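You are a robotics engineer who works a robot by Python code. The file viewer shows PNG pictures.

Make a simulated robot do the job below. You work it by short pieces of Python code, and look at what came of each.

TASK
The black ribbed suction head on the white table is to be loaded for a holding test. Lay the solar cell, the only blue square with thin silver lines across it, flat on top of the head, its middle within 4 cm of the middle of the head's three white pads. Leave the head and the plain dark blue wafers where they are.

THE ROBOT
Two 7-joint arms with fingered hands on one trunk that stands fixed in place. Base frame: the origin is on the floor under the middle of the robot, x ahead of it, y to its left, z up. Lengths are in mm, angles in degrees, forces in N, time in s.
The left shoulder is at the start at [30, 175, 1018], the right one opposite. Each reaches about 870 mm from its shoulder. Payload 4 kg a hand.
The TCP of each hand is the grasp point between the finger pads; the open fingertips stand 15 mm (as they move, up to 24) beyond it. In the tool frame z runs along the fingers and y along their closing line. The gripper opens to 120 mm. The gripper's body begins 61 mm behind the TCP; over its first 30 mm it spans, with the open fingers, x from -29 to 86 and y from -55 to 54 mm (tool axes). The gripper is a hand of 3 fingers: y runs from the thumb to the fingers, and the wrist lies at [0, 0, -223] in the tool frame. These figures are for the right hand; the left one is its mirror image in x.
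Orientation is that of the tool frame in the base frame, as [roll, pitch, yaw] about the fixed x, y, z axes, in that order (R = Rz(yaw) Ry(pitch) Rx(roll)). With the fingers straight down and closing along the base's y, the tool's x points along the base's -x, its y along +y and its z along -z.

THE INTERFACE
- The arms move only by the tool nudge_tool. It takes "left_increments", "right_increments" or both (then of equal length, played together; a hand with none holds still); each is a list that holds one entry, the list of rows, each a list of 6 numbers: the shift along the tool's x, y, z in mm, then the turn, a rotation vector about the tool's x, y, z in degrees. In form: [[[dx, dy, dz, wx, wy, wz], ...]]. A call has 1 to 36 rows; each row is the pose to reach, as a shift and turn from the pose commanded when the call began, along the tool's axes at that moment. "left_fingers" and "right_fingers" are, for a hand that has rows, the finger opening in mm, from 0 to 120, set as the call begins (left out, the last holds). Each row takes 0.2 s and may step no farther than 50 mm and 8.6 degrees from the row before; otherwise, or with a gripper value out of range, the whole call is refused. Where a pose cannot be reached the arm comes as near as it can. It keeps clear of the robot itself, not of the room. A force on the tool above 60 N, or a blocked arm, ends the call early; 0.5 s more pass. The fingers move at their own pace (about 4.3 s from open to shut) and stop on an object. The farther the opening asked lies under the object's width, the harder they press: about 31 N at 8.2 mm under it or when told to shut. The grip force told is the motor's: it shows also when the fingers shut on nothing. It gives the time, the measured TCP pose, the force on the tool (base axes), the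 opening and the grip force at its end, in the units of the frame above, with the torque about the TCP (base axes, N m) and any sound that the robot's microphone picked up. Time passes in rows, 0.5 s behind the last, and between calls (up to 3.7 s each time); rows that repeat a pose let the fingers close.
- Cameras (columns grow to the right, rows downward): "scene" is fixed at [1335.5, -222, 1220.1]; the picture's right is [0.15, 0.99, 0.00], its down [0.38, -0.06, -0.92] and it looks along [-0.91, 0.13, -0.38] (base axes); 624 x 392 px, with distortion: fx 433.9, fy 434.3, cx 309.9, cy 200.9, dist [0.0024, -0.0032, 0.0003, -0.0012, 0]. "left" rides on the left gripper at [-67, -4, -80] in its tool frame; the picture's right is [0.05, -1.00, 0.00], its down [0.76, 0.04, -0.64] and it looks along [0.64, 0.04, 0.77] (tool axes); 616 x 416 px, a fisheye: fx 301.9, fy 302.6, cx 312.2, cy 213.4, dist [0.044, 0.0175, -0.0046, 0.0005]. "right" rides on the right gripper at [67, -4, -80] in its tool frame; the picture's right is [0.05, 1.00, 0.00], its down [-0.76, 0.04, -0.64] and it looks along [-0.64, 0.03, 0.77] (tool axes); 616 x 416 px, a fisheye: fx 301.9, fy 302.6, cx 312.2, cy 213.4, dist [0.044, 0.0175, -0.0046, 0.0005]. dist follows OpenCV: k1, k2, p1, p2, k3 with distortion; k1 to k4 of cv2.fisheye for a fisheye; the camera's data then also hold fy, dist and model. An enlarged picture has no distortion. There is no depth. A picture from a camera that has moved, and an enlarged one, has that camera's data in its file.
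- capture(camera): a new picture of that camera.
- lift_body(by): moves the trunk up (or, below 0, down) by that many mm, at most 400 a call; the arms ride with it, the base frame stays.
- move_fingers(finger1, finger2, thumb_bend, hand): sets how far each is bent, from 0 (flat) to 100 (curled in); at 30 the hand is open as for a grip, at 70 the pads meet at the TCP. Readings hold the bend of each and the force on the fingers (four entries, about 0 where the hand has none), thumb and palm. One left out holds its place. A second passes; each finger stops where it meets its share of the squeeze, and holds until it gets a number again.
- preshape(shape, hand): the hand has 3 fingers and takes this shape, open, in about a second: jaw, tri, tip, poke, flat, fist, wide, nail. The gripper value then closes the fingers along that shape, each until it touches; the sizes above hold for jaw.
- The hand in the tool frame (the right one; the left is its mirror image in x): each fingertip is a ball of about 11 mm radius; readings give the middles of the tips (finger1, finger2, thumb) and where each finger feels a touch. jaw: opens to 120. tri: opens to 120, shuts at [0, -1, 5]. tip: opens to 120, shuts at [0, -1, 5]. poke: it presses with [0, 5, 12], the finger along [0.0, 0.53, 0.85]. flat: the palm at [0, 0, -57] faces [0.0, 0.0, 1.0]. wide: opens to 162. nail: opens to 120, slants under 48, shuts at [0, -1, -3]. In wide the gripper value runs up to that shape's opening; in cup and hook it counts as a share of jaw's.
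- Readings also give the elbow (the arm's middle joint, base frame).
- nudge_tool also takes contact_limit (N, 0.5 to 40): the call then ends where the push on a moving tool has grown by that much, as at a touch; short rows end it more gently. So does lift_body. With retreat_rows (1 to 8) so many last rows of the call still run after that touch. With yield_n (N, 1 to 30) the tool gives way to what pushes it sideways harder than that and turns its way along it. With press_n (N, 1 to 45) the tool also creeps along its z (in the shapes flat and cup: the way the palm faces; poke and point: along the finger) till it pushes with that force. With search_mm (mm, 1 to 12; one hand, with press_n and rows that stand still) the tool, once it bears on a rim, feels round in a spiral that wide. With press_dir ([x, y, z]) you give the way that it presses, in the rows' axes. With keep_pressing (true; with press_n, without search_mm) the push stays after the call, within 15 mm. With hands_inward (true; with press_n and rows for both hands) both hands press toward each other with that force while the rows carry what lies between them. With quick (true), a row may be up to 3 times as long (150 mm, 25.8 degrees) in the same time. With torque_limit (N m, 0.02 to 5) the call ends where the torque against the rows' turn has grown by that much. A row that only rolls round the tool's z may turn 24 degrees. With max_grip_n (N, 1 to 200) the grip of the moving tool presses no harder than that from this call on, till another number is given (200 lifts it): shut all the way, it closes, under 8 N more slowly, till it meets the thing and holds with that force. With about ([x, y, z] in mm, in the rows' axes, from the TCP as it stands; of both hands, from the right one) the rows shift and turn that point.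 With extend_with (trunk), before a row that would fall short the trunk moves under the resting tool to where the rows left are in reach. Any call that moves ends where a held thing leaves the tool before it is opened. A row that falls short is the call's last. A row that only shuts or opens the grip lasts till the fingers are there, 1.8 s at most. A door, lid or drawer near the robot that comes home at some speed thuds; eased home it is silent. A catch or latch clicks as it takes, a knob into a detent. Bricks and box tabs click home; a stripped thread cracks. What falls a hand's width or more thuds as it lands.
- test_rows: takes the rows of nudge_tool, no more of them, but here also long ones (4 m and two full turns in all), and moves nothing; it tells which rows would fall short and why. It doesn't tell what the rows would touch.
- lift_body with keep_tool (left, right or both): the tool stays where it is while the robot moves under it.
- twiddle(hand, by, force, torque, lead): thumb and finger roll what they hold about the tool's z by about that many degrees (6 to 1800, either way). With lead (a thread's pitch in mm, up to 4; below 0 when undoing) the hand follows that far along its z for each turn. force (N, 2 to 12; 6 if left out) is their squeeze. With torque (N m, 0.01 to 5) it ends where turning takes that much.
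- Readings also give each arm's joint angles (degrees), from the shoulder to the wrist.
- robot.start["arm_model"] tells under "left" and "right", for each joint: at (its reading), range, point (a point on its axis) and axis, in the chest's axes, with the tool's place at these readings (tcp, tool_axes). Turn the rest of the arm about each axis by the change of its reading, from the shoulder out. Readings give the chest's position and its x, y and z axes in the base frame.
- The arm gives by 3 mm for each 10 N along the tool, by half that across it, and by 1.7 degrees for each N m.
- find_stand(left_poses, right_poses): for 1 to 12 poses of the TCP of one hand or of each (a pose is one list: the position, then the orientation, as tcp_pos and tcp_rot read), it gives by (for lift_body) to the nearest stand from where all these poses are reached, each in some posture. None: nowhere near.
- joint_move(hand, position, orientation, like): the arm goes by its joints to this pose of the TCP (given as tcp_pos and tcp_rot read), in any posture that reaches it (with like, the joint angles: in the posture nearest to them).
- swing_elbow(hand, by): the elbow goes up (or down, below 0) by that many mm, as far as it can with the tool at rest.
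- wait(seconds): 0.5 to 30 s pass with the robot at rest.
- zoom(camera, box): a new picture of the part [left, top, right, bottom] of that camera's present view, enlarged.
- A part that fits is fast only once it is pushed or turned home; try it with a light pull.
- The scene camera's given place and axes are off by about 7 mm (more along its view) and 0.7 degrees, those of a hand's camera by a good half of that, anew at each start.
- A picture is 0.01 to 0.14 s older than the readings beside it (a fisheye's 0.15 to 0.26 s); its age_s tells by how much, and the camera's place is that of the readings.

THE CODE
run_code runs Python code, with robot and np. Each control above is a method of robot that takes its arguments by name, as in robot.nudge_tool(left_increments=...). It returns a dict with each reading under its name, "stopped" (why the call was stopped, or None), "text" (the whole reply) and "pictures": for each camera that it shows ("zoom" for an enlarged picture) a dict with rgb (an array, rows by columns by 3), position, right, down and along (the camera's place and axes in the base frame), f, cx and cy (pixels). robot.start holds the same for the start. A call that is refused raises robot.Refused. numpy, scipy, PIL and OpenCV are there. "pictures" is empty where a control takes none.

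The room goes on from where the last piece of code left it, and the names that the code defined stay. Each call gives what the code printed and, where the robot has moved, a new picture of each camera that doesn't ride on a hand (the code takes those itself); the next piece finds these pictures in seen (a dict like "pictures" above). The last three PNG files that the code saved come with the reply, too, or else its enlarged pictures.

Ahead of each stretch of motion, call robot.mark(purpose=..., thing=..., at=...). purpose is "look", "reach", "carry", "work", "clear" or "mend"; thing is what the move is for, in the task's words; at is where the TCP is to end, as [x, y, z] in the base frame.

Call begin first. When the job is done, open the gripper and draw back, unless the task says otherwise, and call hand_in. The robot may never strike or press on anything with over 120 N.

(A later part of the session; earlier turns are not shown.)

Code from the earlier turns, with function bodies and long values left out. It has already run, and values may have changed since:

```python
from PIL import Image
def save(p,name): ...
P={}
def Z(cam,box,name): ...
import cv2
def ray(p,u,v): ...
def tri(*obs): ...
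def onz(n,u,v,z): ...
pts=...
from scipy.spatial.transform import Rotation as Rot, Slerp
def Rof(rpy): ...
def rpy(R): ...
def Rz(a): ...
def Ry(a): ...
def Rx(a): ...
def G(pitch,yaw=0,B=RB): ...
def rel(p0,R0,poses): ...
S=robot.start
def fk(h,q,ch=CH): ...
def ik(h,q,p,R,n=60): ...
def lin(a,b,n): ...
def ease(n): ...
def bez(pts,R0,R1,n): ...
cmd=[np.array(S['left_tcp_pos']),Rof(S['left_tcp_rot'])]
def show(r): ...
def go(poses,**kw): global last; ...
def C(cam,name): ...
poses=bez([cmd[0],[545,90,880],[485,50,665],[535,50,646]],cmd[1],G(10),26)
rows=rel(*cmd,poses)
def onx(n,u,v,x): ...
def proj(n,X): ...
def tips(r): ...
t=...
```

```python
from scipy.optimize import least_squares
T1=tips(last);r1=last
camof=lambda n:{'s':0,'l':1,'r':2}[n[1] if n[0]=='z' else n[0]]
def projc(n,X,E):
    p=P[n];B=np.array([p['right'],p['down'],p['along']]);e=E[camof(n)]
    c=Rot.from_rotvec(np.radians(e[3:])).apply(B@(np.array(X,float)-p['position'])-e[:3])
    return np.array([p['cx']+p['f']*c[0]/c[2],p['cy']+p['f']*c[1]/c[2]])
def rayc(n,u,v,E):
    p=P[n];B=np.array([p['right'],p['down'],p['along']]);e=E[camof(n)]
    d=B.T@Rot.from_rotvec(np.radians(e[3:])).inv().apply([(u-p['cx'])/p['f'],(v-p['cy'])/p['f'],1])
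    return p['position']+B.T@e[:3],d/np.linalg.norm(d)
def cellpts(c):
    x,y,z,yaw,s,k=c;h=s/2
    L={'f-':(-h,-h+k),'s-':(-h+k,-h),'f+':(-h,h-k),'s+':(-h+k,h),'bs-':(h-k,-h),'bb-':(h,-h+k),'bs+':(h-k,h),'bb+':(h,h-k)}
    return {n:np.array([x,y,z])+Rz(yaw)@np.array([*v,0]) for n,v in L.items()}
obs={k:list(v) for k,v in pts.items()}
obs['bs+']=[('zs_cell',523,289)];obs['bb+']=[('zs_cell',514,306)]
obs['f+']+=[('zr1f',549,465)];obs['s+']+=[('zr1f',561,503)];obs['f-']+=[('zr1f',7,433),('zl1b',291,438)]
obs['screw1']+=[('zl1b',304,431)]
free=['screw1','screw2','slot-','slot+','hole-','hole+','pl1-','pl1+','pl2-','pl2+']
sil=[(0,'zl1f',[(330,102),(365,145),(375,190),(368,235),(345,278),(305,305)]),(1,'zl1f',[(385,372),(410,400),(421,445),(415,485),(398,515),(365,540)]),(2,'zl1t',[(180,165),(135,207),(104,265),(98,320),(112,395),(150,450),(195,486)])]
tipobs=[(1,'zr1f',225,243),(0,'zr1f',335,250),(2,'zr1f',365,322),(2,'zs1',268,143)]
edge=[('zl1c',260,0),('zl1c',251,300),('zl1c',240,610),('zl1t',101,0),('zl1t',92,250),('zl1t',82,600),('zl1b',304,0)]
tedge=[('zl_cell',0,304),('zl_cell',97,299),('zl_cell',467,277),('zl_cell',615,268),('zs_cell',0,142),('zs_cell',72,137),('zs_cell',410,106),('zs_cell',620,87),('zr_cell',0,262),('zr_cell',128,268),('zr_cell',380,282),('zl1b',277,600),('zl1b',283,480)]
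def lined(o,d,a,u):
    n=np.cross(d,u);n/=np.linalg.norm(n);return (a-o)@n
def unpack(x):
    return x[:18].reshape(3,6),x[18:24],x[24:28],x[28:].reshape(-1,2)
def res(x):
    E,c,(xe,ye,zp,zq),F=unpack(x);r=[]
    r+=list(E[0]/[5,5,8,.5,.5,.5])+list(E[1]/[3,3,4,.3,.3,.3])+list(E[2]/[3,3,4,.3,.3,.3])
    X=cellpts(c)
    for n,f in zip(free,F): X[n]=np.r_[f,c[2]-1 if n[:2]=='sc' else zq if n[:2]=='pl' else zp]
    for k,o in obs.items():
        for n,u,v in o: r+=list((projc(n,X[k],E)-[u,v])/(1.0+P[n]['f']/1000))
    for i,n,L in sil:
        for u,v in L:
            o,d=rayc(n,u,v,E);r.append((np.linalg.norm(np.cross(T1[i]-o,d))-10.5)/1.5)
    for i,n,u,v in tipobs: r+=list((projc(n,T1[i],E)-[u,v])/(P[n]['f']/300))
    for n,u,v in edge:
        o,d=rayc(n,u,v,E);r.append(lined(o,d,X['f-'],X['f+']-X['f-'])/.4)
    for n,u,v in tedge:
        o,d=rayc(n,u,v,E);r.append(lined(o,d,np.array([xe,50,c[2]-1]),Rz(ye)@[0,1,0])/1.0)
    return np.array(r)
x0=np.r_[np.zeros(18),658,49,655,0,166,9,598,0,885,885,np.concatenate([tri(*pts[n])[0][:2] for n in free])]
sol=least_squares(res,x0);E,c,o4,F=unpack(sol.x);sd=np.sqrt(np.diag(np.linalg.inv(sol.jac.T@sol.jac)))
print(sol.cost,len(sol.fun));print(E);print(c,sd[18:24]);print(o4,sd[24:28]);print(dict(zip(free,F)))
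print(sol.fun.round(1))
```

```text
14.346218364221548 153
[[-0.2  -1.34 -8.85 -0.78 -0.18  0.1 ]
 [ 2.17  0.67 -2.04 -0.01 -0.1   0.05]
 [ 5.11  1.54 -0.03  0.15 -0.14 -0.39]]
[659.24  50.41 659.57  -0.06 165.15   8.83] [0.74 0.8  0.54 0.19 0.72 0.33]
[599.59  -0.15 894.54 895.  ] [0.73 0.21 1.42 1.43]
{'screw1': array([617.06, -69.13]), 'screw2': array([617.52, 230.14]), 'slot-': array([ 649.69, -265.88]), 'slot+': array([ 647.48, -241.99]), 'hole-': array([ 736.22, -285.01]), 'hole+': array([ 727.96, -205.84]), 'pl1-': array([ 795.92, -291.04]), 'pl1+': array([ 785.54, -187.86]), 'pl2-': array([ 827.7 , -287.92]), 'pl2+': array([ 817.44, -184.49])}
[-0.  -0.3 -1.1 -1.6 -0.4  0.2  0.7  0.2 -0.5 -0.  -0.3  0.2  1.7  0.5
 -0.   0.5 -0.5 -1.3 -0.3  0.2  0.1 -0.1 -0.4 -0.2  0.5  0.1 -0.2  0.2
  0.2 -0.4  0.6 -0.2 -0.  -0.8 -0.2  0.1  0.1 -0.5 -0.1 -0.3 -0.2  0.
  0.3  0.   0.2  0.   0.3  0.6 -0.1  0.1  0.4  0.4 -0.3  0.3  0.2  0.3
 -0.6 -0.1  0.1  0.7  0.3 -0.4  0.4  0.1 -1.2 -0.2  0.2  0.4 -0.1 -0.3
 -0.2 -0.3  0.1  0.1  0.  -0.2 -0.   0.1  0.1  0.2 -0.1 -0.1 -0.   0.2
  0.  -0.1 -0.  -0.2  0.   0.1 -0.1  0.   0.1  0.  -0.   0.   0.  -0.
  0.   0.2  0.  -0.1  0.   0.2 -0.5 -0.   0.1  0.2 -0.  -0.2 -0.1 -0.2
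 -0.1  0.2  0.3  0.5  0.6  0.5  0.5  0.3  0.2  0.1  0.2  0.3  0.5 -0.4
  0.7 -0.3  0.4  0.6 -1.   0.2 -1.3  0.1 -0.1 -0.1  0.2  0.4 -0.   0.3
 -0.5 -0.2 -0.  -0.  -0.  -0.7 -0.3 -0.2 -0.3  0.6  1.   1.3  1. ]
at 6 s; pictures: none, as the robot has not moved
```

```python
def tric(*obs):
    A=np.zeros((3,3));b=np.zeros(3);R=[]
    for n,u,v in obs:
        o,d=rayc(n,u,v,E);M=np.eye(3)-np.outer(d,d);A+=M;b+=M@o;R.append((o,M))
    X=np.linalg.solve(A,b)
    return X,[round(float(np.linalg.norm(M@(X-o))),1) for o,M in R]
def onzc(n,u,v,z):
    o,d=rayc(n,u,v,E);return o+d*(z-o[2])/d[2]
print(T1)
print(tric(('zl1f',350,334),('zr1f',226,297)),tric(('zl1f',296,70),('zr1f',335,305)))
print(onzc('zr1f',207,297,622),onzc('zr1f',350,377,672))
r=robot.capture(camera='left');print(r.keys());print(r['text'])
pad=[[(212,115),(382,108),(214,184),(381,177)],[(146,264),(215,261),(155,375),(219,372)],[(378,255),(447,252),(372,365),(438,364)]]
PC=np.array([np.mean([onzc('zr_head',u,v,894.5) for u,v in q],axis=0) for q in pad]);print(PC,PC.mean(0))
for u,v in [(200,102),(392,94),(133,245),(461,225),(145,459),(444,447)]:print(onzc('zr_head',u,v,893))
```

```text
[[536.39  65.29 621.88]
 [536.79  35.39 621.18]
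 [544.53  49.78 672.48]]
(array([547.74,  41.13, 622.42]), [0.1, 0.1]) (array([548.05,  71.47, 622.82]), [0.1, 0.1])
[547.98  36.15 622.  ] [557.79  52.38 672.  ]
dict_keys(['stopped', 'text', 'taken', 'pictures'])
taken
[[ 652.81 -253.56  894.5 ]
 [ 722.89 -286.28  894.5 ]
 [ 715.19 -207.13  894.5 ]] [ 696.96 -248.99  894.5 ]
[ 639.8  -284.91  893.  ]
[ 634.31 -226.25  893.  ]
[ 693.01 -304.8   893.  ]
[ 679.89 -195.44  893.  ]
[ 793.62 -298.66  893.  ]
[ 781.65 -181.13  893.  ]
at 6 s; pictures: none, as the robot has not moved
```

```python
cmd[0]=np.array([536.8,50.3,646.2])
robot.mark(purpose='reach',thing='solar cell',at=[577,50.4,658])
go(bez([cmd[0],[544,50.4,658],[550,50.4,658],[577,50.4,658]],cmd[1],G(5),9),left_fingers=16,contact_limit=5)
print(tips(last))
C('left','l2');Z('left',[230,120,410,280],'zl2');Z('right',[450,45,520,95],'zr2')
```

```text
time: 8.2
left_tcp_pos: [574.8, 50.8, 658.5]
left_tcp_rot: [-94.9, 0.0, -89.9]
left_contact_force: [-0.3, 0.1, -0.4]
left_torque: [0.0, 0.0, -0.02]
left_gripper_width: 16.4
left_finger_force: 0.1
left_shape: jaw
left_bend: [65.0, 65.0, 64.0]
left_finger forces: [0.0, 0.1, 0.1, 0.0, 0.0, 0.1]
left_fingertips: [[-15.3, 18.3, 4.7], [14.6, 18.2, 5.0], [0.2, -20.5, 3.7]]
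left_joint angles: [17.3, 95.4, 16.5, 95.2, -14.9, -91.3, 141.3]
left_elbow: [346.9, 234.4, 924.5]
left joints allow a turn about the tool's z of: [360.0, -60.0]
trunk travel left (down, up): [-80.0, 460.0]
chest position: [0.5, 0.1, 1017.4]
chest axes: [[1.0, -0.0002, -0.0005], [0.0002, 1.0, 0.0], [0.0005, 0.0, 1.0]]
stopped None
[[577.89  66.11 639.87]
 [578.25  36.21 639.94]
 [580.24  50.61 678.61]]
zl2 {'position': array([496.8, 117.2, 669.7]), 'right': array([ 0.09, -0.05,  0.99]), 'down': array([-0.64, -0.77,  0.02]), 'along': array([ 0.76, -0.64, -0.1 ]), 'f': 977.8, 'cx': 279.8, 'cy': 355.4, 'age_s': 0.197} (616, 616, 3)
zr2 {'position': array([ 485.4, -300.6, 1207.4]), 'right': array([-0.05,  1.  , -0.  ]), 'down': array([0.76, 0.04, 0.64]), 'along': array([ 0.64,  0.03, -0.77]), 'f': 1627.8, 'cx': -829.3, 'cy': 1247.5, 'age_s': 0.211} (616, 616, 3)
at 8 s; pictures: scene, l2.png, zl2.png, zr2.png
```

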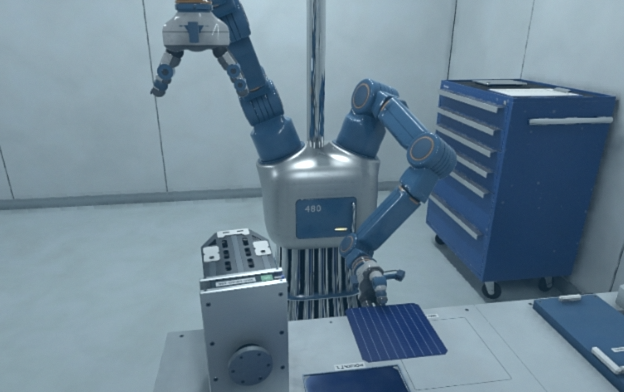

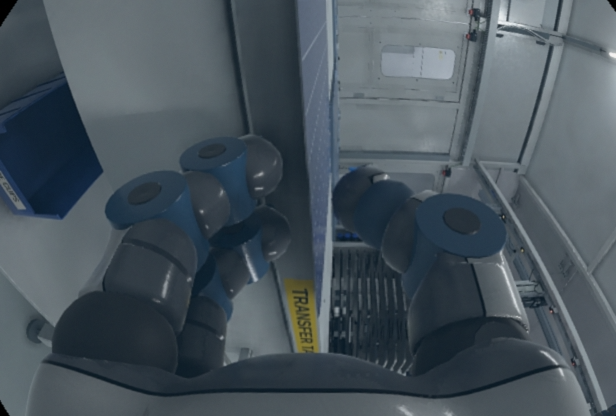

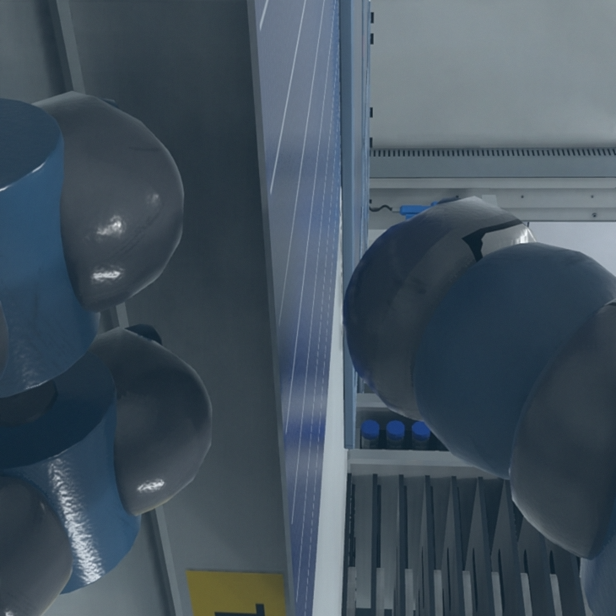

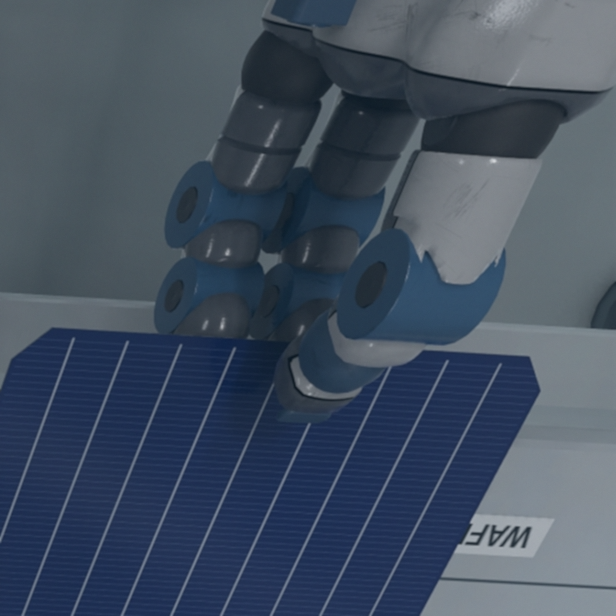

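```python
T2=tips(last);r2=last
def onxc(n,u,v,x):
    o,d=rayc(n,u,v,E);return o+d*(x-o[0])/d[0]
for u,v in [(256,0),(275,290),(296,600)]:print(onxc('zl2',u,v,576.5))
print(onzc('zr2',52,328,659.6),onzc('zr2',529,357,659.6),onzc('zr2',305,422,677),onzc('zr2',540,438,658.6))
from PIL import ImageDraw
def overlay(n,T,out):
    im=Image.fromarray(P[n]['rgb']).point(lambda v:min(255,int(v*1.7)));d=ImageDraw.Draw(im)
    for t in T:
        o,_=rayc(n,0,0,E);w=t-o;w/=np.linalg.norm(w);a=np.cross(w,[0.3,0.2,1]);a/=np.linalg.norm(a);b=np.cross(w,a)
        d.line([tuple(projc(n,t+10.7*(a*np.cos(s)+b*np.sin(s)),E)) for s in np.linspace(0,6.3,50)],fill=(255,0,0))
    im.save(out)
overlay('zr2',T2,'o1.png');overlay('zl2',T2,'o2.png')
```

```text
[576.5   88.44 661.32]
[576.5   58.41 661.24]
[576.5    5.58 661.2 ]
[576.55 -23.59 659.6 ] [576.97 124.25 659.6 ] [594.43  53.84 677.  ] [598.99 141.85 658.6 ]
at 8 s; pictures: o1.png, o2.png
```

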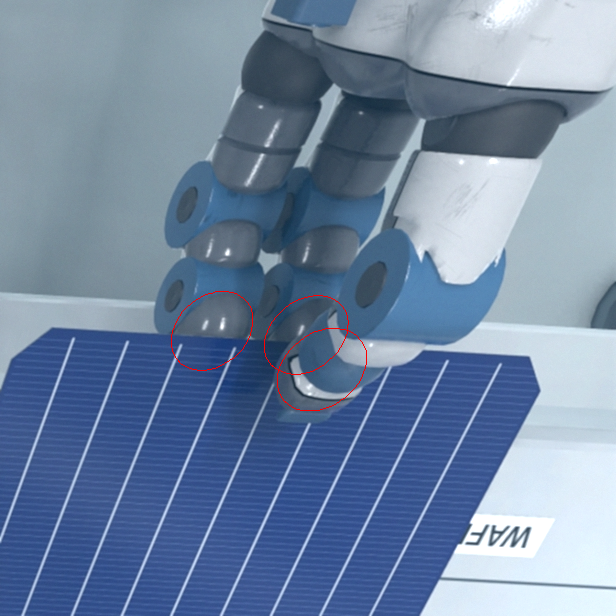

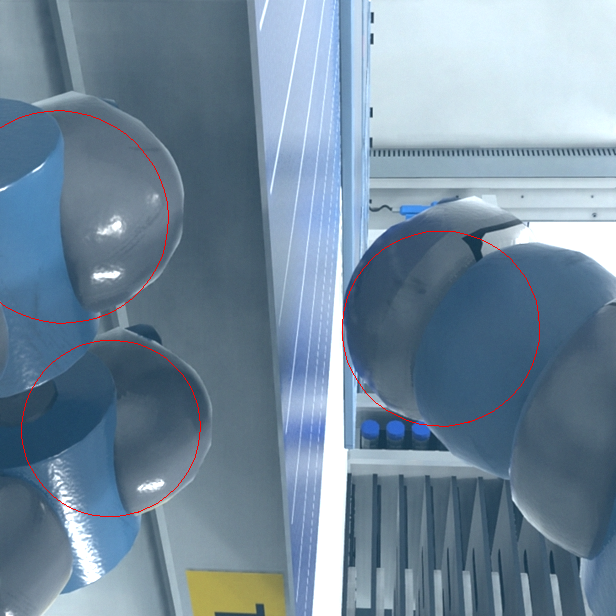

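```python
cmd[0]=np.array([575.0,50.6,658.3])
robot.mark(purpose='reach',thing='solar cell',at=[580.7,50.5,659.3])
go(bez([cmd[0],[580.7,50.5,659.3]],cmd[1],G(5),3),contact_limit=4)
print(tips(last))
if not last['stopped']:
    go([(cmd[0],cmd[1])]*4,left_fingers=0,max_grip_n=12)
    print(tips(last))
C('left','l3');Z('left',[230,120,410,280],'zl3');Z('right',[450,45,520,95],'zr3')
```

```text
time: 9.0
left_tcp_pos: [581.1, 50.3, 659.2]
left_tcp_rot: [-94.8, 0.0, -89.8]
left_contact_force: [-0.1, -0.1, -0.1]
left_torque: [0.06, -0.02, 0.0]
left_gripper_width: 16.4
left_finger_force: 0.0
left_shape: jaw
left_bend: [65.0, 65.0, 64.0]
left_finger forces: [0.0, 0.0, 0.0, 0.0, 0.0, 0.0]
left_fingertips: [[-15.3, 18.3, 4.7], [14.6, 18.2, 5.0], [0.2, -20.5, 3.7]]
left_joint angles: [17.2, 95.2, 16.7, 94.3, -14.7, -90.3, 141.3]
left_elbow: [343.9, 234.8, 928.3]
left joints allow a turn about the tool's z of: [360.0, -60.0]
trunk travel left (down, up): [-80.0, 460.0]
chest position: [0.5, 0.1, 1017.4]
chest axes: [[1.0, -0.0002, -0.0005], [0.0002, 1.0, 0.0], [0.0005, 0.0, 1.0]]
stopped None
[[584.2   65.61 640.57]
 [584.61  35.71 640.65]
 [586.5   50.12 679.32]]
time: 10.5
left_tcp_pos: [581.6, 50.4, 658.9]
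left_tcp_rot: [-94.9, 0.0, -89.9]
left_contact_force: [0.2, 0.2, -0.7]
left_mean force: [-0.41, -0.01, -0.1]
left_torque: [0.03, 0.02, 0.0]
left_gripper_width: 0.5
left_finger_force: 11.2
left_shape: jaw
left_bend: [66.0, 66.0, 71.0]
left_finger forces: [5.1, 5.3, 0.0, 0.1, 10.3, 0.1]
left_fingertips: [[-15.0, 6.7, 6.8], [14.5, 7.2, 7.6], [0.4, -9.6, 2.2]]
left_touch: [[-15.4, -1.0, 5.3], [15.9, -0.5, 7.1], [0.2, -0.7, 3.7]]
left_joint angles: [17.2, 95.2, 16.7, 94.2, -14.8, -90.2, 141.3]
left_elbow: [343.9, 234.8, 928.3]
left joints allow a turn about the tool's z of: [360.0, -60.0]
trunk travel left (down, up): [-80.0, 460.0]
chest position: [0.5, 0.1, 1017.4]
chest axes: [[1.0, -0.0001, -0.0004], [0.0001, 1.0, 0.0], [0.0004, 0.0, 1.0]]
stopped None
[[587.78  65.41 651.64]
 [588.58  35.91 651.08]
 [584.61  50.01 668.28]]
zl3 {'position': array([503.7, 118.9, 670.1]), 'right': array([ 0.09, -0.05,  0.99]), 'down': array([-0.64, -0.77,  0.02]), 'along': array([ 0.76, -0.64, -0.1 ]), 'f': 977.8, 'cx': 279.8, 'cy': 355.4, 'age_s': 0.179} (616, 616, 3)
zr3 {'position': array([ 485.4, -300.5, 1207.4]), 'right': array([-0.05,  1.  , -0.  ]), 'down': array([0.76, 0.04, 0.64]), 'along': array([ 0.64,  0.03, -0.77]), 'f': 1627.8, 'cx': -829.3, 'cy': 1247.5, 'age_s': 0.226} (616, 616, 3)
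at 11 s; pictures: scene, l3.png, zl3.png, zr3.png
```

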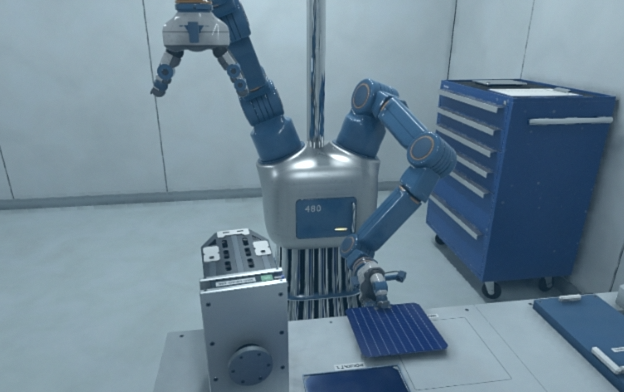

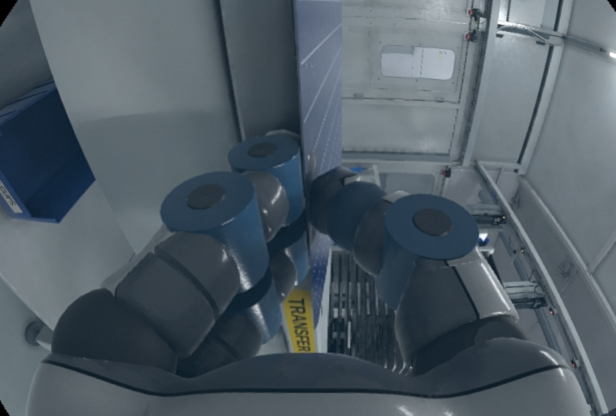

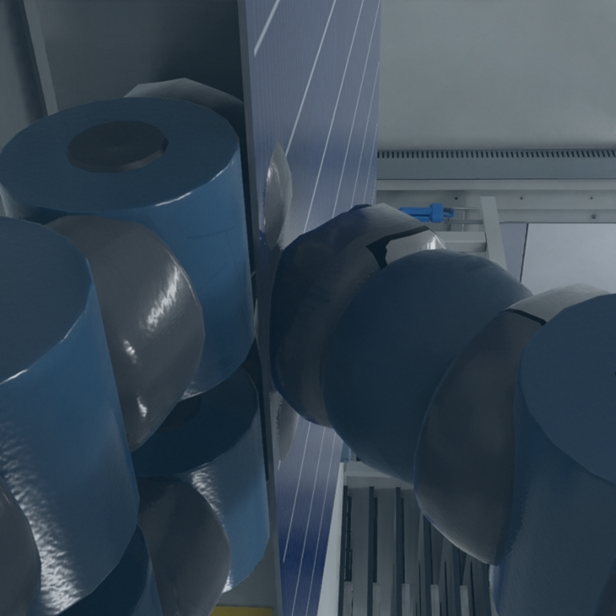

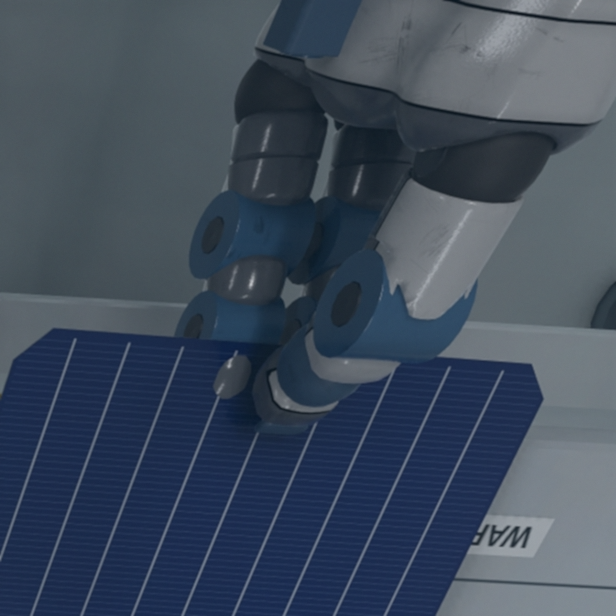

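```python
r3=last
Z('scene',[330,280,470,368],'zs3');Z('right',[410,50,560,160],'zr3b')
```

```text
zs3 {'position': array([1335.5, -222. , 1220.1]), 'right': array([0.15, 0.99, 0.  ]), 'down': array([ 0.38, -0.06, -0.92]), 'along': array([-0.91,  0.13, -0.38]), 'f': 1916.8, 'cx': -86.6, 'cy': -349.3, 'age_s': 0.136} (388, 624, 3)
zr3b {'position': array([ 485.4, -300.5, 1207.4]), 'right': array([-0.05,  1.  , -0.  ]), 'down': array([0.76, 0.04, 0.64]), 'along': array([ 0.64,  0.03, -0.77]), 'f': 772.0, 'cx': -260.6, 'cy': 667.0, 'age_s': 0.226} (616, 616, 3)
at 11 s; pictures: zs3.png, zr3b.png
```

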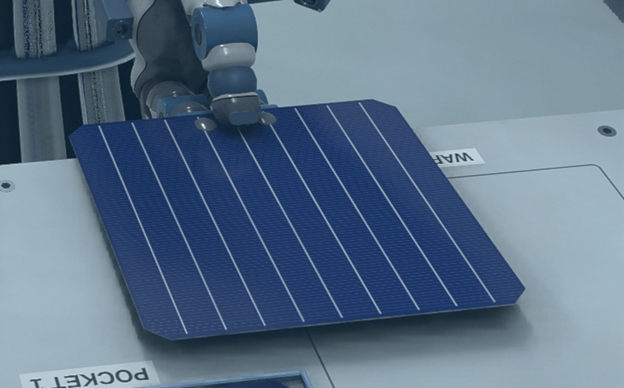

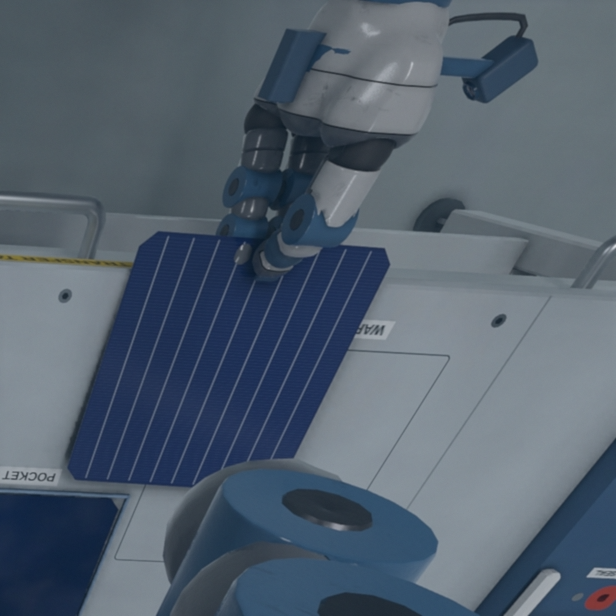

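```python
LC=cellpts([0,0,0,0,c[4],c[5]])
def fitcell(ob,x0):
    f=lambda x:np.concatenate([projc(n,x[:3]+Rof(x[3:])@LC[k],E)-[u,v] for k,n,u,v in ob])
    s=least_squares(f,np.array(x0,float));print('cell',s.x,'rms',np.sqrt(np.mean(s.fun**2)));return s.x
x3=fitcell([('f-','zs3',83,125),('s-','zs3',68,138),('f+','zs3',372,99),('s+','zs3',393,107),('bs+','zs3',525,287),('bb+','zs3',515,303),('bb-','zs3',171,338),('bs-','zs3',143,326),
 ('f-','zr3b',158,231),('s-','zr3b',139,246),('f+','zr3b',385,248),('s+','zr3b',390,264),('bs-','zr3b',67,466),('bb-','zr3b',74,479)],[659,50,665,0,0,0])
Rt=Rof(r3['left_tcp_rot']);pc=Rt.T@(x3[:3]-r3['left_tcp_pos']);Rc=Rt.T@Rof(x3[3:]);print(pc)
def toolfor(cp,cR):
    R=cR@Rc.T;return np.array(cp)-R@pc,R
tp,tR=toolfor([689,-250,915],Rz(5.6));print(tp,rpy(tR))
```

```text
cell [659.7   49.59 666.85   0.73  -4.53  -0.79] rms 0.8331728246060859
[  0.95 -14.59  77.13]
[ 610.92 -257.95  913.25] [-99.44  -0.66 -83.51]
at 11 s; pictures: none, as the robot has not moved
```

```python
tp,tR=toolfor([688,-250,917],Rz(5.6))
poses=bez([cmd[0],[562,50,800],[585,70,990],[608,-215,975],tp],cmd[1],tR,30)
ok=True
for p,R in poses:
    K=np.array([p+R@(pc+Rc@v) for v in LC.values()])
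    if K[:,1].min()<-150 and K[:,2].min()<915: ok=False
    print(p.round(0),K[:,1].min().round(0),K[:,2].min().round(0))
t=robot.test_rows(left_increments=[rel(*cmd,poses)]);print(t['text'],ok)
if ok and 'every row is in reach' in t['text']:
    robot.mark(purpose='carry',thing='solar cell',at=[float(v) for v in tp])
    go(poses);r4=last;print(tips(last))
    Z('left',[200,60,440,300],'zl4');Z('right',[260,110,420,260],'zr4');Z('scene',[170,200,310,295],'zs4')
```

```text
[580.  50. 661.] -34.0 661.0
[580.  50. 666.] -34.0 666.0
[579.  51. 674.] -34.0 674.0
[578.  51. 685.] -33.0 685.0
[577.  51. 698.] -33.0 699.0
[576.  50. 714.] -32.0 714.0
[575.  50. 732.] -32.0 732.0
[574.  49. 751.] -34.0 752.0
[574.  47. 772.] -36.0 773.0
[575.  43. 795.] -39.0 796.0
[576.  37. 818.] -45.0 819.0
[577.  29. 841.] -53.0 842.0
[579.  17. 864.] -65.0 865.0
[582.   2. 885.] -80.0 886.0
[585. -16. 904.] -98.0 905.0
[588. -37. 919.] -119.0 921.0
[591. -60. 932.] -141.0 933.0
[594. -83. 940.] -165.0 942.0
[ 596. -107.  946.] -189.0 947.0
[ 599. -131.  949.] -213.0 951.0
[ 601. -153.  950.] -235.0 951.0
[ 603. -175.  949.] -256.0 950.0
[ 605. -194.  946.] -276.0 947.0
[ 607. -211.  942.] -293.0 943.0
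[ 608. -226.  937.] -308.0 938.0
[ 609. -238.  931.] -320.0 933.0
[ 609. -247.  925.] -329.0 927.0
[ 610. -254.  920.] -335.0 922.0
[ 610. -257.  917.] -338.0 918.0
[ 610. -258.  915.] -339.0 917.0
every row is in reach
left fingertips at the last pose, as now bent (base frame): [[614.0, -242.0, 908.0], [618.0, -272.0, 908.0], [614.0, -257.0, 925.0]] True
time: 17.0
left_tcp_pos: [610.4, -258.1, 915.7]
left_tcp_rot: [-99.2, -0.6, -83.4]
left_contact_force: [-0.4, 0.0, -0.9]
left_torque: [-0.03, 0.01, -0.01]
left_gripper_width: 0.5
left_finger_force: 12.1
left_shape: jaw
left_bend: [66.0, 66.0, 72.0]
left_finger forces: [5.1, 5.4, 0.0, 0.1, 10.3, 0.0]
left_fingertips: [[-15.0, 6.7, 6.8], [14.5, 7.2, 7.6], [0.4, -9.6, 2.2]]
left_touch: [[-15.5, -0.8, 4.8], [14.7, -0.5, 4.9], [-1.0, -0.3, 4.3]]
left_joint angles: [-25.8, 92.2, 46.3, 61.5, 27.0, -85.6, 109.0]
left_elbow: [315.9, 4.1, 1040.6]
left joints allow a turn about the tool's z of: [300.0, -90.0]
trunk travel left (down, up): [-80.0, 460.0]
chest position: [0.2, 0.7, 1017.3]
chest axes: [[1.0, 0.0, -0.0005], [0.0, 1.0, 0.0], [0.0005, 0.0, 1.0]]
stopped None
[[ 614.29 -242.63  907.84]
 [ 618.39 -271.86  907.53]
 [ 614.12 -257.98  924.83]]
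zl4 {'position': array([ 525.7, -199.2,  932.6]), 'right': array([ 0.16, -0.03,  0.99]), 'down': array([-0.55, -0.83,  0.07]), 'along': array([ 0.82, -0.55, -0.15]), 'f': 682.2, 'cx': 285.7, 'cy': 399.9, 'age_s': 0.186} (616, 616, 3)
zr4 {'position': array([ 485.4, -300.5, 1207.4]), 'right': array([-0.05,  1.  , -0.  ]), 'down': array([0.76, 0.04, 0.64]), 'along': array([ 0.64,  0.03, -0.77]), 'f': 1090.8, 'cx': 196.7, 'cy': 420.6, 'age_s': 0.2} (616, 616, 3)
zs4 {'position': array([1335.5, -222. , 1220.1]), 'right': array([0.15, 0.99, 0.  ]), 'down': array([ 0.38, -0.06, -0.92]), 'along': array([-0.91,  0.13, -0.38]), 'f': 1776.1, 'cx': 597.6, 'cy': 3.6, 'age_s': 0.11} (388, 624, 3)
at 17 s; pictures: scene, zl4.png, zr4.png, zs4.png
```

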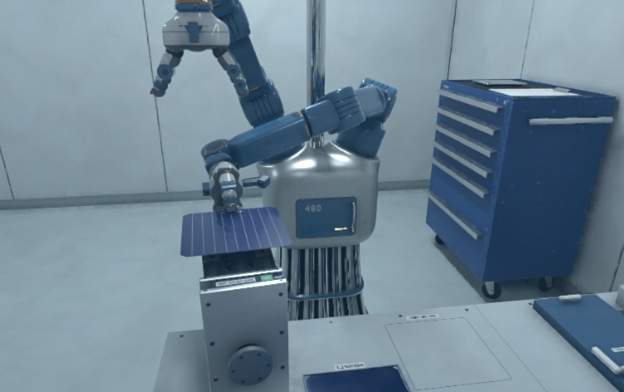

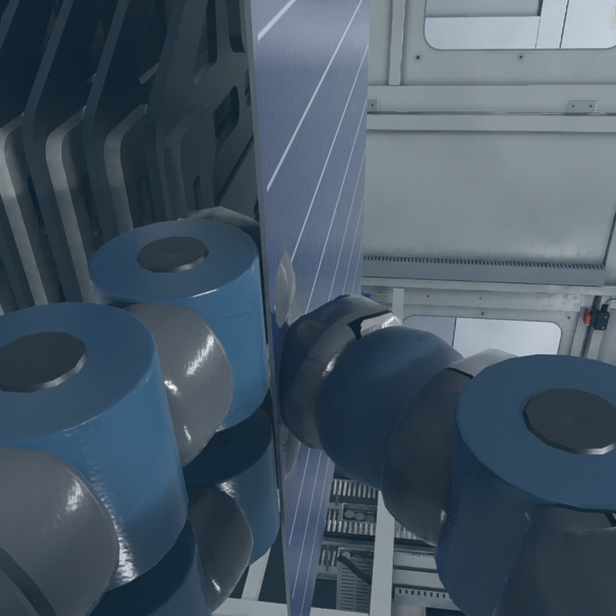

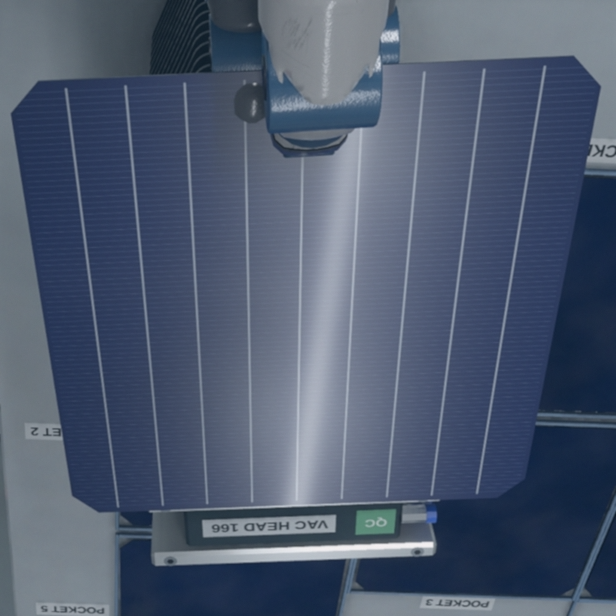

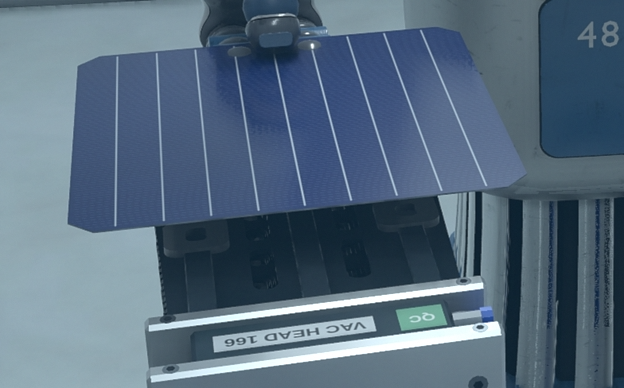

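```python
x4=fitcell([('f-','zs4',101,56),('s-','zs4',78,66),('f+','zs4',447,27),('s+','zs4',461,32),('bs+','zs4',526,173),('bb+','zs4',513,185),('bb-','zs4',92,231),('bs-','zs4',68,222),
 ('f-','zr4',39,81),('s-','zr4',12,115),('f+','zr4',573,56),('s+','zr4',601,87),('bs-','zr4',73,495),('bb-','zr4',99,512),('bs+','zr4',525,477),('bb+','zr4',499,496)],[688,-250,917,0,0,5])
for k,a,b in [('f-',(101,56),(39,81)),('s-',(78,66),(12,115)),('bs+',(526,173),(525,477)),('bb+',(513,185),(499,496)),('bb-',(92,231),(99,512)),('bs-',(68,222),(73,495))]:print(k,tric(('zs4',*a),('zr4',*b)))
for k in free[2:]:print(k,tric(*pts[k]))
im=Image.fromarray(P['zl4']['rgb']).point(lambda v:min(255,int(v*2.2)));d=ImageDraw.Draw(im)
for L,z in [([(212,115),(382,108),(381,177),(214,184),(212,115)],894.5),([(200,102),(392,94),(461,225)],892.5)]:
    d.line([tuple(projc('zl4',onzc('zr_head',u,v,z),E)) for u,v in L],fill=(255,0,0))
im.save('o4.png')
```

```text
cell [ 686.47 -249.76  918.14   -0.31   -1.07    5.42] rms 2.1163359685569687
f- (array([ 611.03, -331.09,  917.08]), [0.0, 0.0])
s- (array([ 621.31, -339.33,  917.31]), [0.2, 0.2])
bs+ (array([ 751.24, -160.95,  919.13]), [0.1, 0.1])
bb+ (array([ 761.13, -167.53,  919.37]), [0.6, 0.6])
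bb- (array([ 775.47, -315.96,  920.03]), [0.5, 0.5])
bs- (array([ 767.25, -325.28,  919.86]), [0.3, 0.3])
slot- (array([ 649.75, -265.81,  894.3 ]), [0.1, 0.1])
slot+ (array([ 647.51, -242.  ,  894.4 ]), [0.1, 0.1])
hole- (array([ 736.1 , -285.03,  894.84]), [0.1, 0.1])
hole+ (array([ 727.86, -205.86,  894.74]), [0.0, 0.0])
pl1- (array([ 795.9 , -291.03,  894.86]), [0.0, 0.0])
pl1+ (array([ 785.47, -187.86,  895.04]), [0.1, 0.1])
pl2- (array([ 827.65, -287.92,  895.06]), [0.0, 0.0])
pl2+ (array([ 817.36, -184.51,  895.2 ]), [0.0, 0.0])
at 17 s; pictures: o4.png
```

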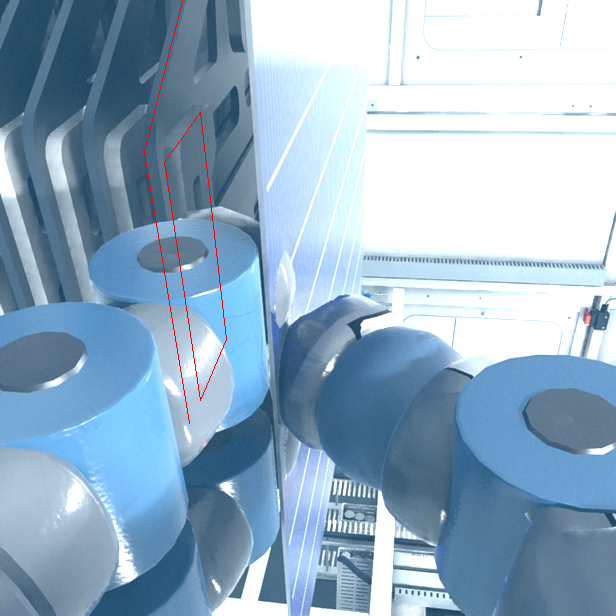

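```python
pc=cmd[1].T@(x4[:3]-cmd[0]);Rc=cmd[1].T@Rof(x4[3:])
tp,tR=toolfor([688.5,-249.8,895.8],Rof([0,-0.2,5.5]));print(tp,rpy(tR))
robot.mark(purpose='carry',thing='solar cell',at=[float(v) for v in tp])
go(bez([cmd[0],tp],cmd[1],tR,8),contact_limit=3);r5=last;print(tips(last))
Z('left',[200,60,440,300],'zl5');Z('right',[260,110,420,260],'zr5');Z('scene',[170,200,310,295],'zs5')
```

```text
[ 611.92 -258.09  894.08] [-100.31   -0.34  -83.42]
time: 19.1
left_tcp_pos: [612.7, -258.6, 895.8]
left_tcp_rot: [-100.3, -0.2, -83.3]
left_contact_force: [-0.4, 1.3, 0.3]
left_torque: [0.01, 0.04, -0.05]
left_gripper_width: 0.5
left_finger_force: 12.6
left_shape: jaw
left_bend: [66.0, 66.0, 72.0]
left_finger forces: [5.1, 5.2, 0.1, 0.1, 10.4, 0.1]
left_fingertips: [[-15.0, 6.7, 6.8], [14.5, 7.2, 7.6], [0.4, -9.6, 2.2]]
left_touch: [[-15.1, -1.0, 5.8], [14.9, -1.0, 4.4], [0.2, -0.9, 5.1]]
left_joint angles: [-25.9, 94.4, 45.9, 59.4, 26.9, -84.4, 109.4]
left_elbow: [318.1, 1.1, 1025.5]
left joints allow a turn about the tool's z of: [300.0, -90.0]
trunk travel left (down, up): [-80.0, 460.0]
chest position: [0.2, 0.6, 1017.3]
chest axes: [[1.0, 0.0, -0.0005], [0.0, 1.0, 0.0001], [0.0005, -0.0001, 1.0]]
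stopped None
[[ 616.41 -243.09  887.94]
 [ 620.54 -272.31  887.41]
 [ 616.6  -258.51  904.85]]
zl5 {'position': array([ 528.7, -200.1,  912.5]), 'right': array([ 0.18, -0.03,  0.98]), 'down': array([-0.55, -0.83,  0.08]), 'along': array([ 0.82, -0.55, -0.17]), 'f': 682.2, 'cx': 285.7, 'cy': 399.9, 'age_s': 0.201} (616, 616, 3)
zr5 {'position': array([ 485.5, -300.6, 1207.4]), 'right': array([-0.05,  1.  , -0.  ]), 'down': array([0.76, 0.04, 0.64]), 'along': array([ 0.64,  0.03, -0.77]), 'f': 1090.8, 'cx': 196.7, 'cy': 420.6, 'age_s': 0.215} (616, 616, 3)
zs5 {'position': array([1335.5, -222. , 1220.1]), 'right': array([0.15, 0.99, 0.  ]), 'down': array([ 0.38, -0.06, -0.92]), 'along': array([-0.91,  0.13, -0.38]), 'f': 1776.1, 'cx': 597.6, 'cy': 3.6, 'age_s': 0.125} (388, 624, 3)
at 19 s; pictures: scene, zl5.png, zr5.png, zs5.png
```

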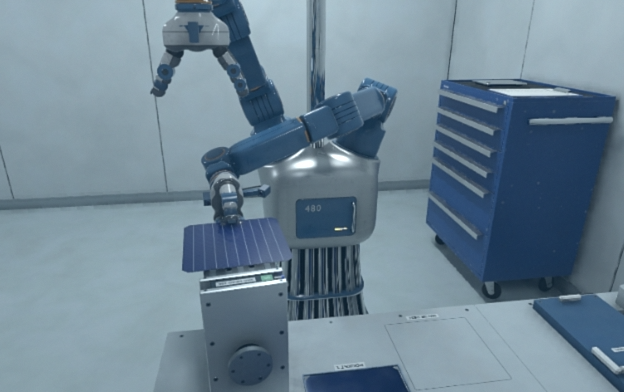

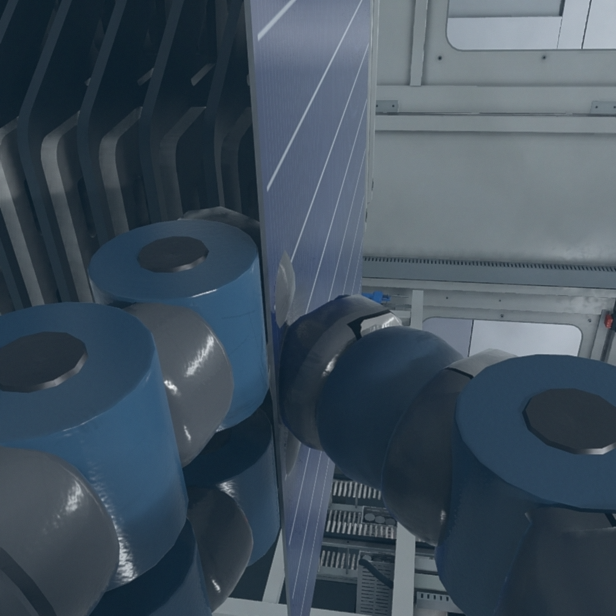

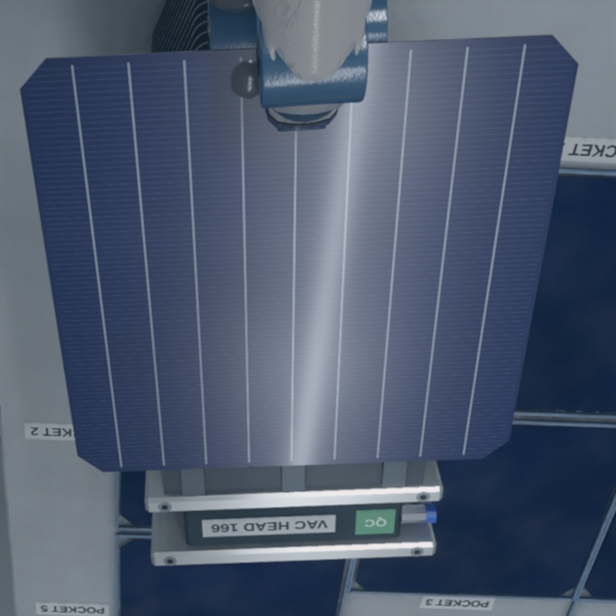

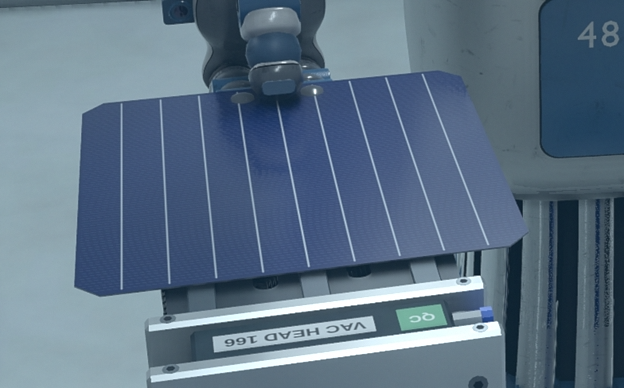

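```python
x5=fitcell([('f-','zs5',105,103),('s-','zs5',83,113),('f+','zs5',447,71),('s+','zs5',461,76),('bs+','zs5',528,232),('bb+','zs5',510,246),('bb-','zs5',99,295),('bs-','zs5',74,286),
 ('f-','zr5',46,58),('s-','zr5',21,90),('f+','zr5',553,35),('s+','zr5',578,64),('bs-','zr5',78,456),('bb-','zr5',103,471),('bs+','zr5',509,440),('bb+','zr5',484,458)],[688,-250,897,0,0,5])
```

```text
cell [ 688.66 -250.    895.57   -0.03    0.03    5.39] rms 1.5881621008871434
at 19 s; pictures: none, as the robot has not moved
```

```python
back=cmd[0]+Rz(6)@np.array([-100,0,0])+[0,0,8]
robot.mark(purpose='clear',thing='solar cell',at=[float(v) for v in back])
go([(cmd[0],cmd[1])],left_fingers=30);print(tips(last))
Z('left',[200,60,440,300],'zl6');Z('right',[260,110,420,260],'zr6')
```

```text
time: 20.4
left_tcp_pos: [612.6, -258.7, 895.9]
left_tcp_rot: [-100.3, -0.2, -83.3]
left_contact_force: [1.0, -0.5, -0.2]
left_mean force: [0.26, -0.16, -0.07]
left_torque: [0.02, -0.01, -0.02]
left_gripper_width: 30.2
left_finger_force: 0.0
left_shape: jaw
left_bend: [60.0, 61.0, 60.0]
left_finger forces: [0.0, 0.0, 0.0, 0.1, 0.1, 0.1]
left_fingertips: [[-15.0, 25.0, 4.3], [14.8, 25.4, 5.2], [0.1, -27.3, 3.7]]
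left_joint angles: [-25.9, 94.4, 45.9, 59.4, 26.8, -84.4, 109.4]
left_elbow: [318.1, 1.1, 1025.5]
left joints allow a turn about the tool's z of: [300.0, -90.0]
trunk travel left (down, up): [-80.0, 460.0]
chest position: [0.2, 0.6, 1017.3]
chest axes: [[1.0, 0.0, -0.0005], [0.0, 1.0, 0.0001], [0.0005, -0.0001, 1.0]]
stopped None
[[ 610.62 -243.92  870.48]
 [ 614.91 -273.42  870.03]
 [ 621.06 -257.71  922.1 ]]
zl6 {'position': array([ 528.6, -200.2,  912.6]), 'right': array([ 0.18, -0.03,  0.98]), 'down': array([-0.55, -0.83,  0.08]), 'along': array([ 0.82, -0.55, -0.17]), 'f': 682.2, 'cx': 285.7, 'cy': 399.9, 'age_s': 0.183} (616, 616, 3)
zr6 {'position': array([ 485.4, -300.6, 1207.4]), 'right': array([-0.05,  1.  , -0.  ]), 'down': array([0.76, 0.04, 0.64]), 'along': array([ 0.64,  0.03, -0.77]), 'f': 1090.8, 'cx': 196.7, 'cy': 420.6, 'age_s': 0.197} (616, 616, 3)
at 20 s; pictures: scene, zl6.png, zr6.png
```

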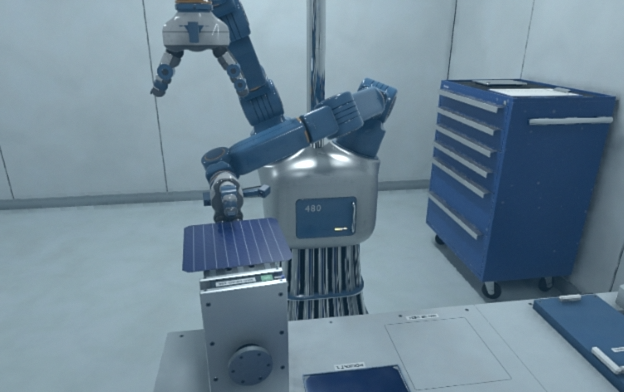

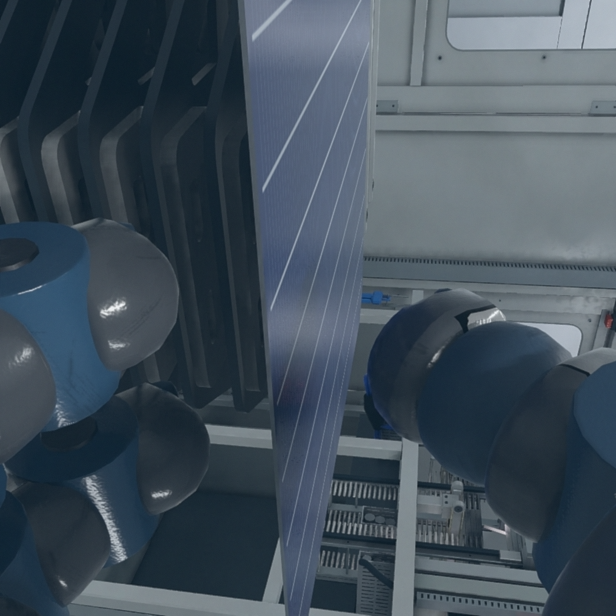

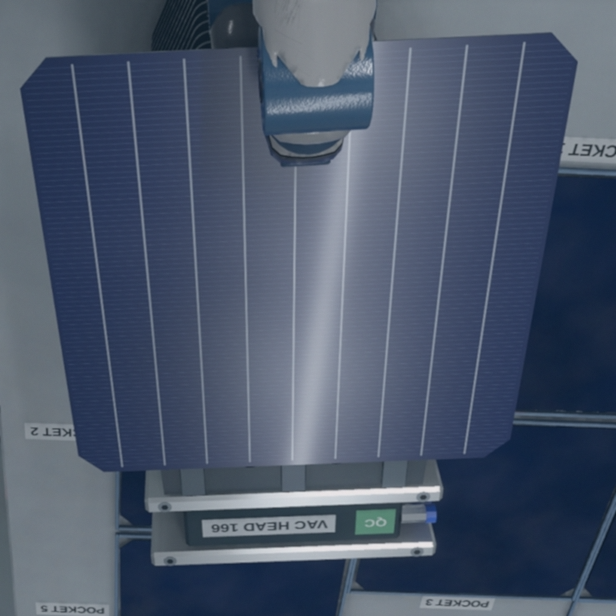

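```python
poses=bez([cmd[0],back],cmd[1],cmd[1],9)
t=robot.test_rows(left_increments=[rel(*cmd,poses)]);print(t['text'])
if 'every row is in reach' in t['text']:
    go(poses,left_fingers=120)
    Z('right',[260,110,420,260],'zr7');Z('scene',[170,200,310,295],'zs7');Z('right',[230,30,530,310],'zr7all')
```

```text
every row is in reach
left fingertips at the last pose, as now bent (base frame): [[512.0, -254.0, 877.0], [515.0, -283.0, 877.0], [521.0, -267.0, 929.0]]
time: 22.6
left_tcp_pos: [512.3, -266.9, 903.0]
left_tcp_rot: [-100.3, -0.3, -83.3]
left_contact_force: [0.4, 0.2, -1.2]
left_torque: [-0.02, 0.0, -0.03]
left_gripper_width: 118.8
left_finger_force: 0.0
left_shape: jaw
left_bend: [30.0, 30.0, 27.0]
left_finger forces: [0.1, 0.1, 0.0, 0.0, 0.0, 0.1]
left_fingertips: [[-15.0, 70.9, 4.2], [15.1, 71.2, 4.1], [-0.2, -71.8, 2.9]]
left_joint angles: [-27.5, 91.6, 48.1, 78.0, 29.3, -101.6, 115.0]
left_elbow: [314.7, -4.9, 1046.2]
left joints allow a turn about the tool's z of: [310.0, -80.0]
trunk travel left (down, up): [-80.0, 460.0]
chest position: [0.2, 0.7, 1017.3]
chest axes: [[1.0, 0.0, -0.0005], [0.0, 1.0, 0.0], [0.0005, 0.0, 1.0]]
stopped None
zr7 {'position': array([ 485.4, -300.6, 1207.4]), 'right': array([-0.05,  1.  , -0.  ]), 'down': array([0.76, 0.04, 0.64]), 'along': array([ 0.64,  0.03, -0.77]), 'f': 1090.8, 'cx': 196.7, 'cy': 420.6, 'age_s': 0.228} (616, 616, 3)
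zs7 {'position': array([1335.5, -222. , 1220.1]), 'right': array([0.15, 0.99, 0.  ]), 'down': array([ 0.38, -0.06, -0.92]), 'along': array([-0.91,  0.13, -0.38]), 'f': 1776.1, 'cx': 597.6, 'cy': 3.6, 'age_s': 0.105} (388, 624, 3)
zr7all {'position': array([ 485.4, -300.6, 1207.4]), 'right': array([-0.05,  1.  , -0.  ]), 'down': array([0.76, 0.04, 0.64]), 'along': array([ 0.64,  0.03, -0.77]), 'f': 481.4, 'cx': 150.0, 'cy': 410.0, 'age_s': 0.228} (616, 616, 3)
at 23 s; pictures: scene, zr7.png, zs7.png, zr7all.png
```

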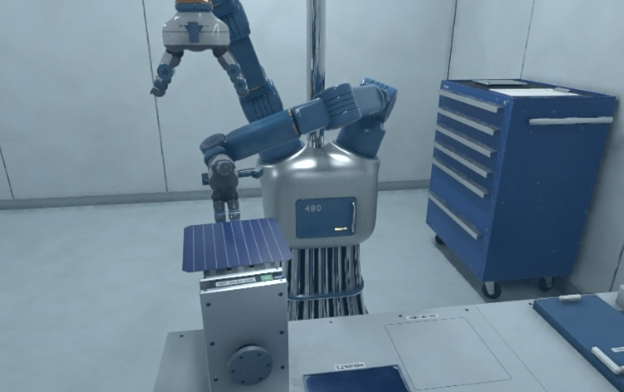

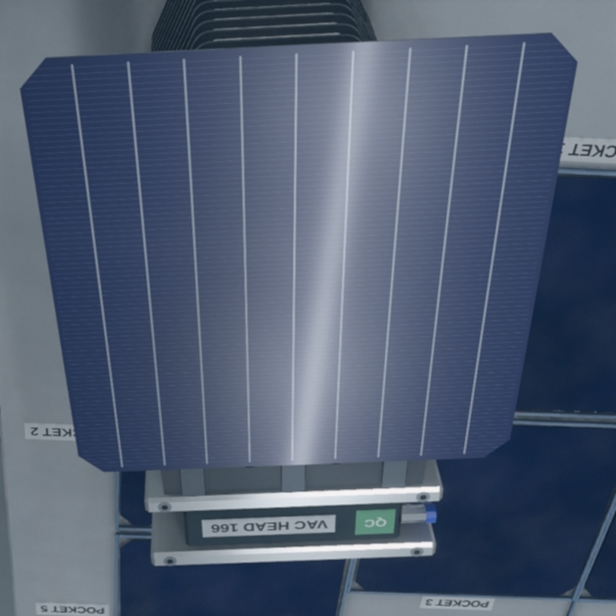

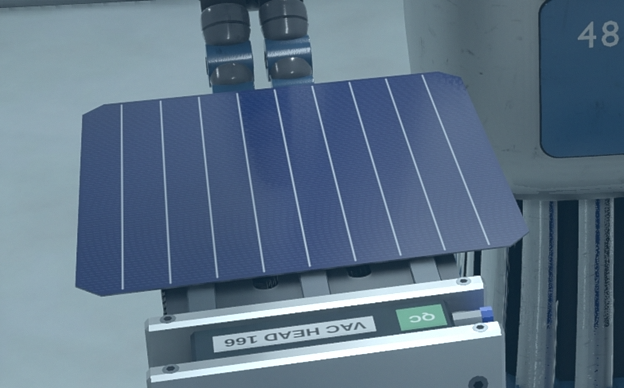

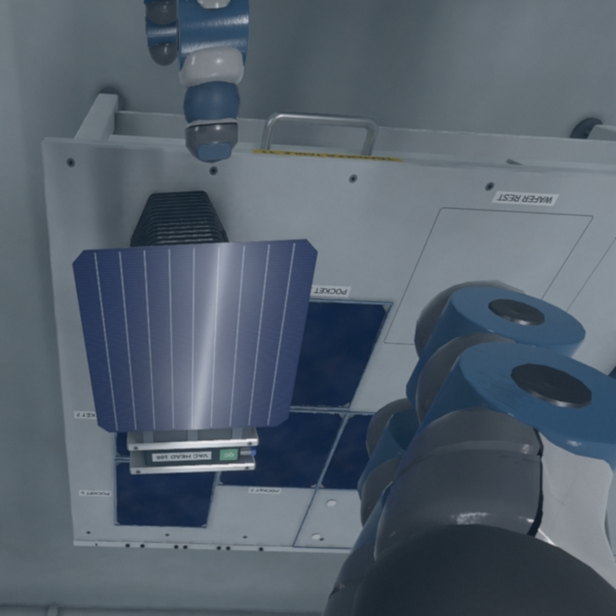

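```python
x7=fitcell([('f-','zs7',105,104),('s-','zs7',83,114),('f+','zs7',447,72),('s+','zs7',461,77),('bs+','zs7',528,232),('bb+','zs7',510,246),('bb-','zs7',100,295),('bs-','zs7',75,286),
 ('f-','zr7',46,58),('s-','zr7',21,90),('f+','zr7',552,33),('s+','zr7',577,62),('bs-','zr7',79,456),('bb-','zr7',104,471),('bs+','zr7',510,439),('bb+','zr7',485,457)],x5)
print('offset',np.linalg.norm(x7[:2]-PC.mean(0)[:2]))
```

```text
cell [ 688.46 -249.9   895.21   -0.12   -0.13    5.54] rms 1.6620595234057218
offset 8.55146636424782
at 23 s; pictures: none, as the robot has not moved
```

Request:
hand_in()

```text
Handed in.
```

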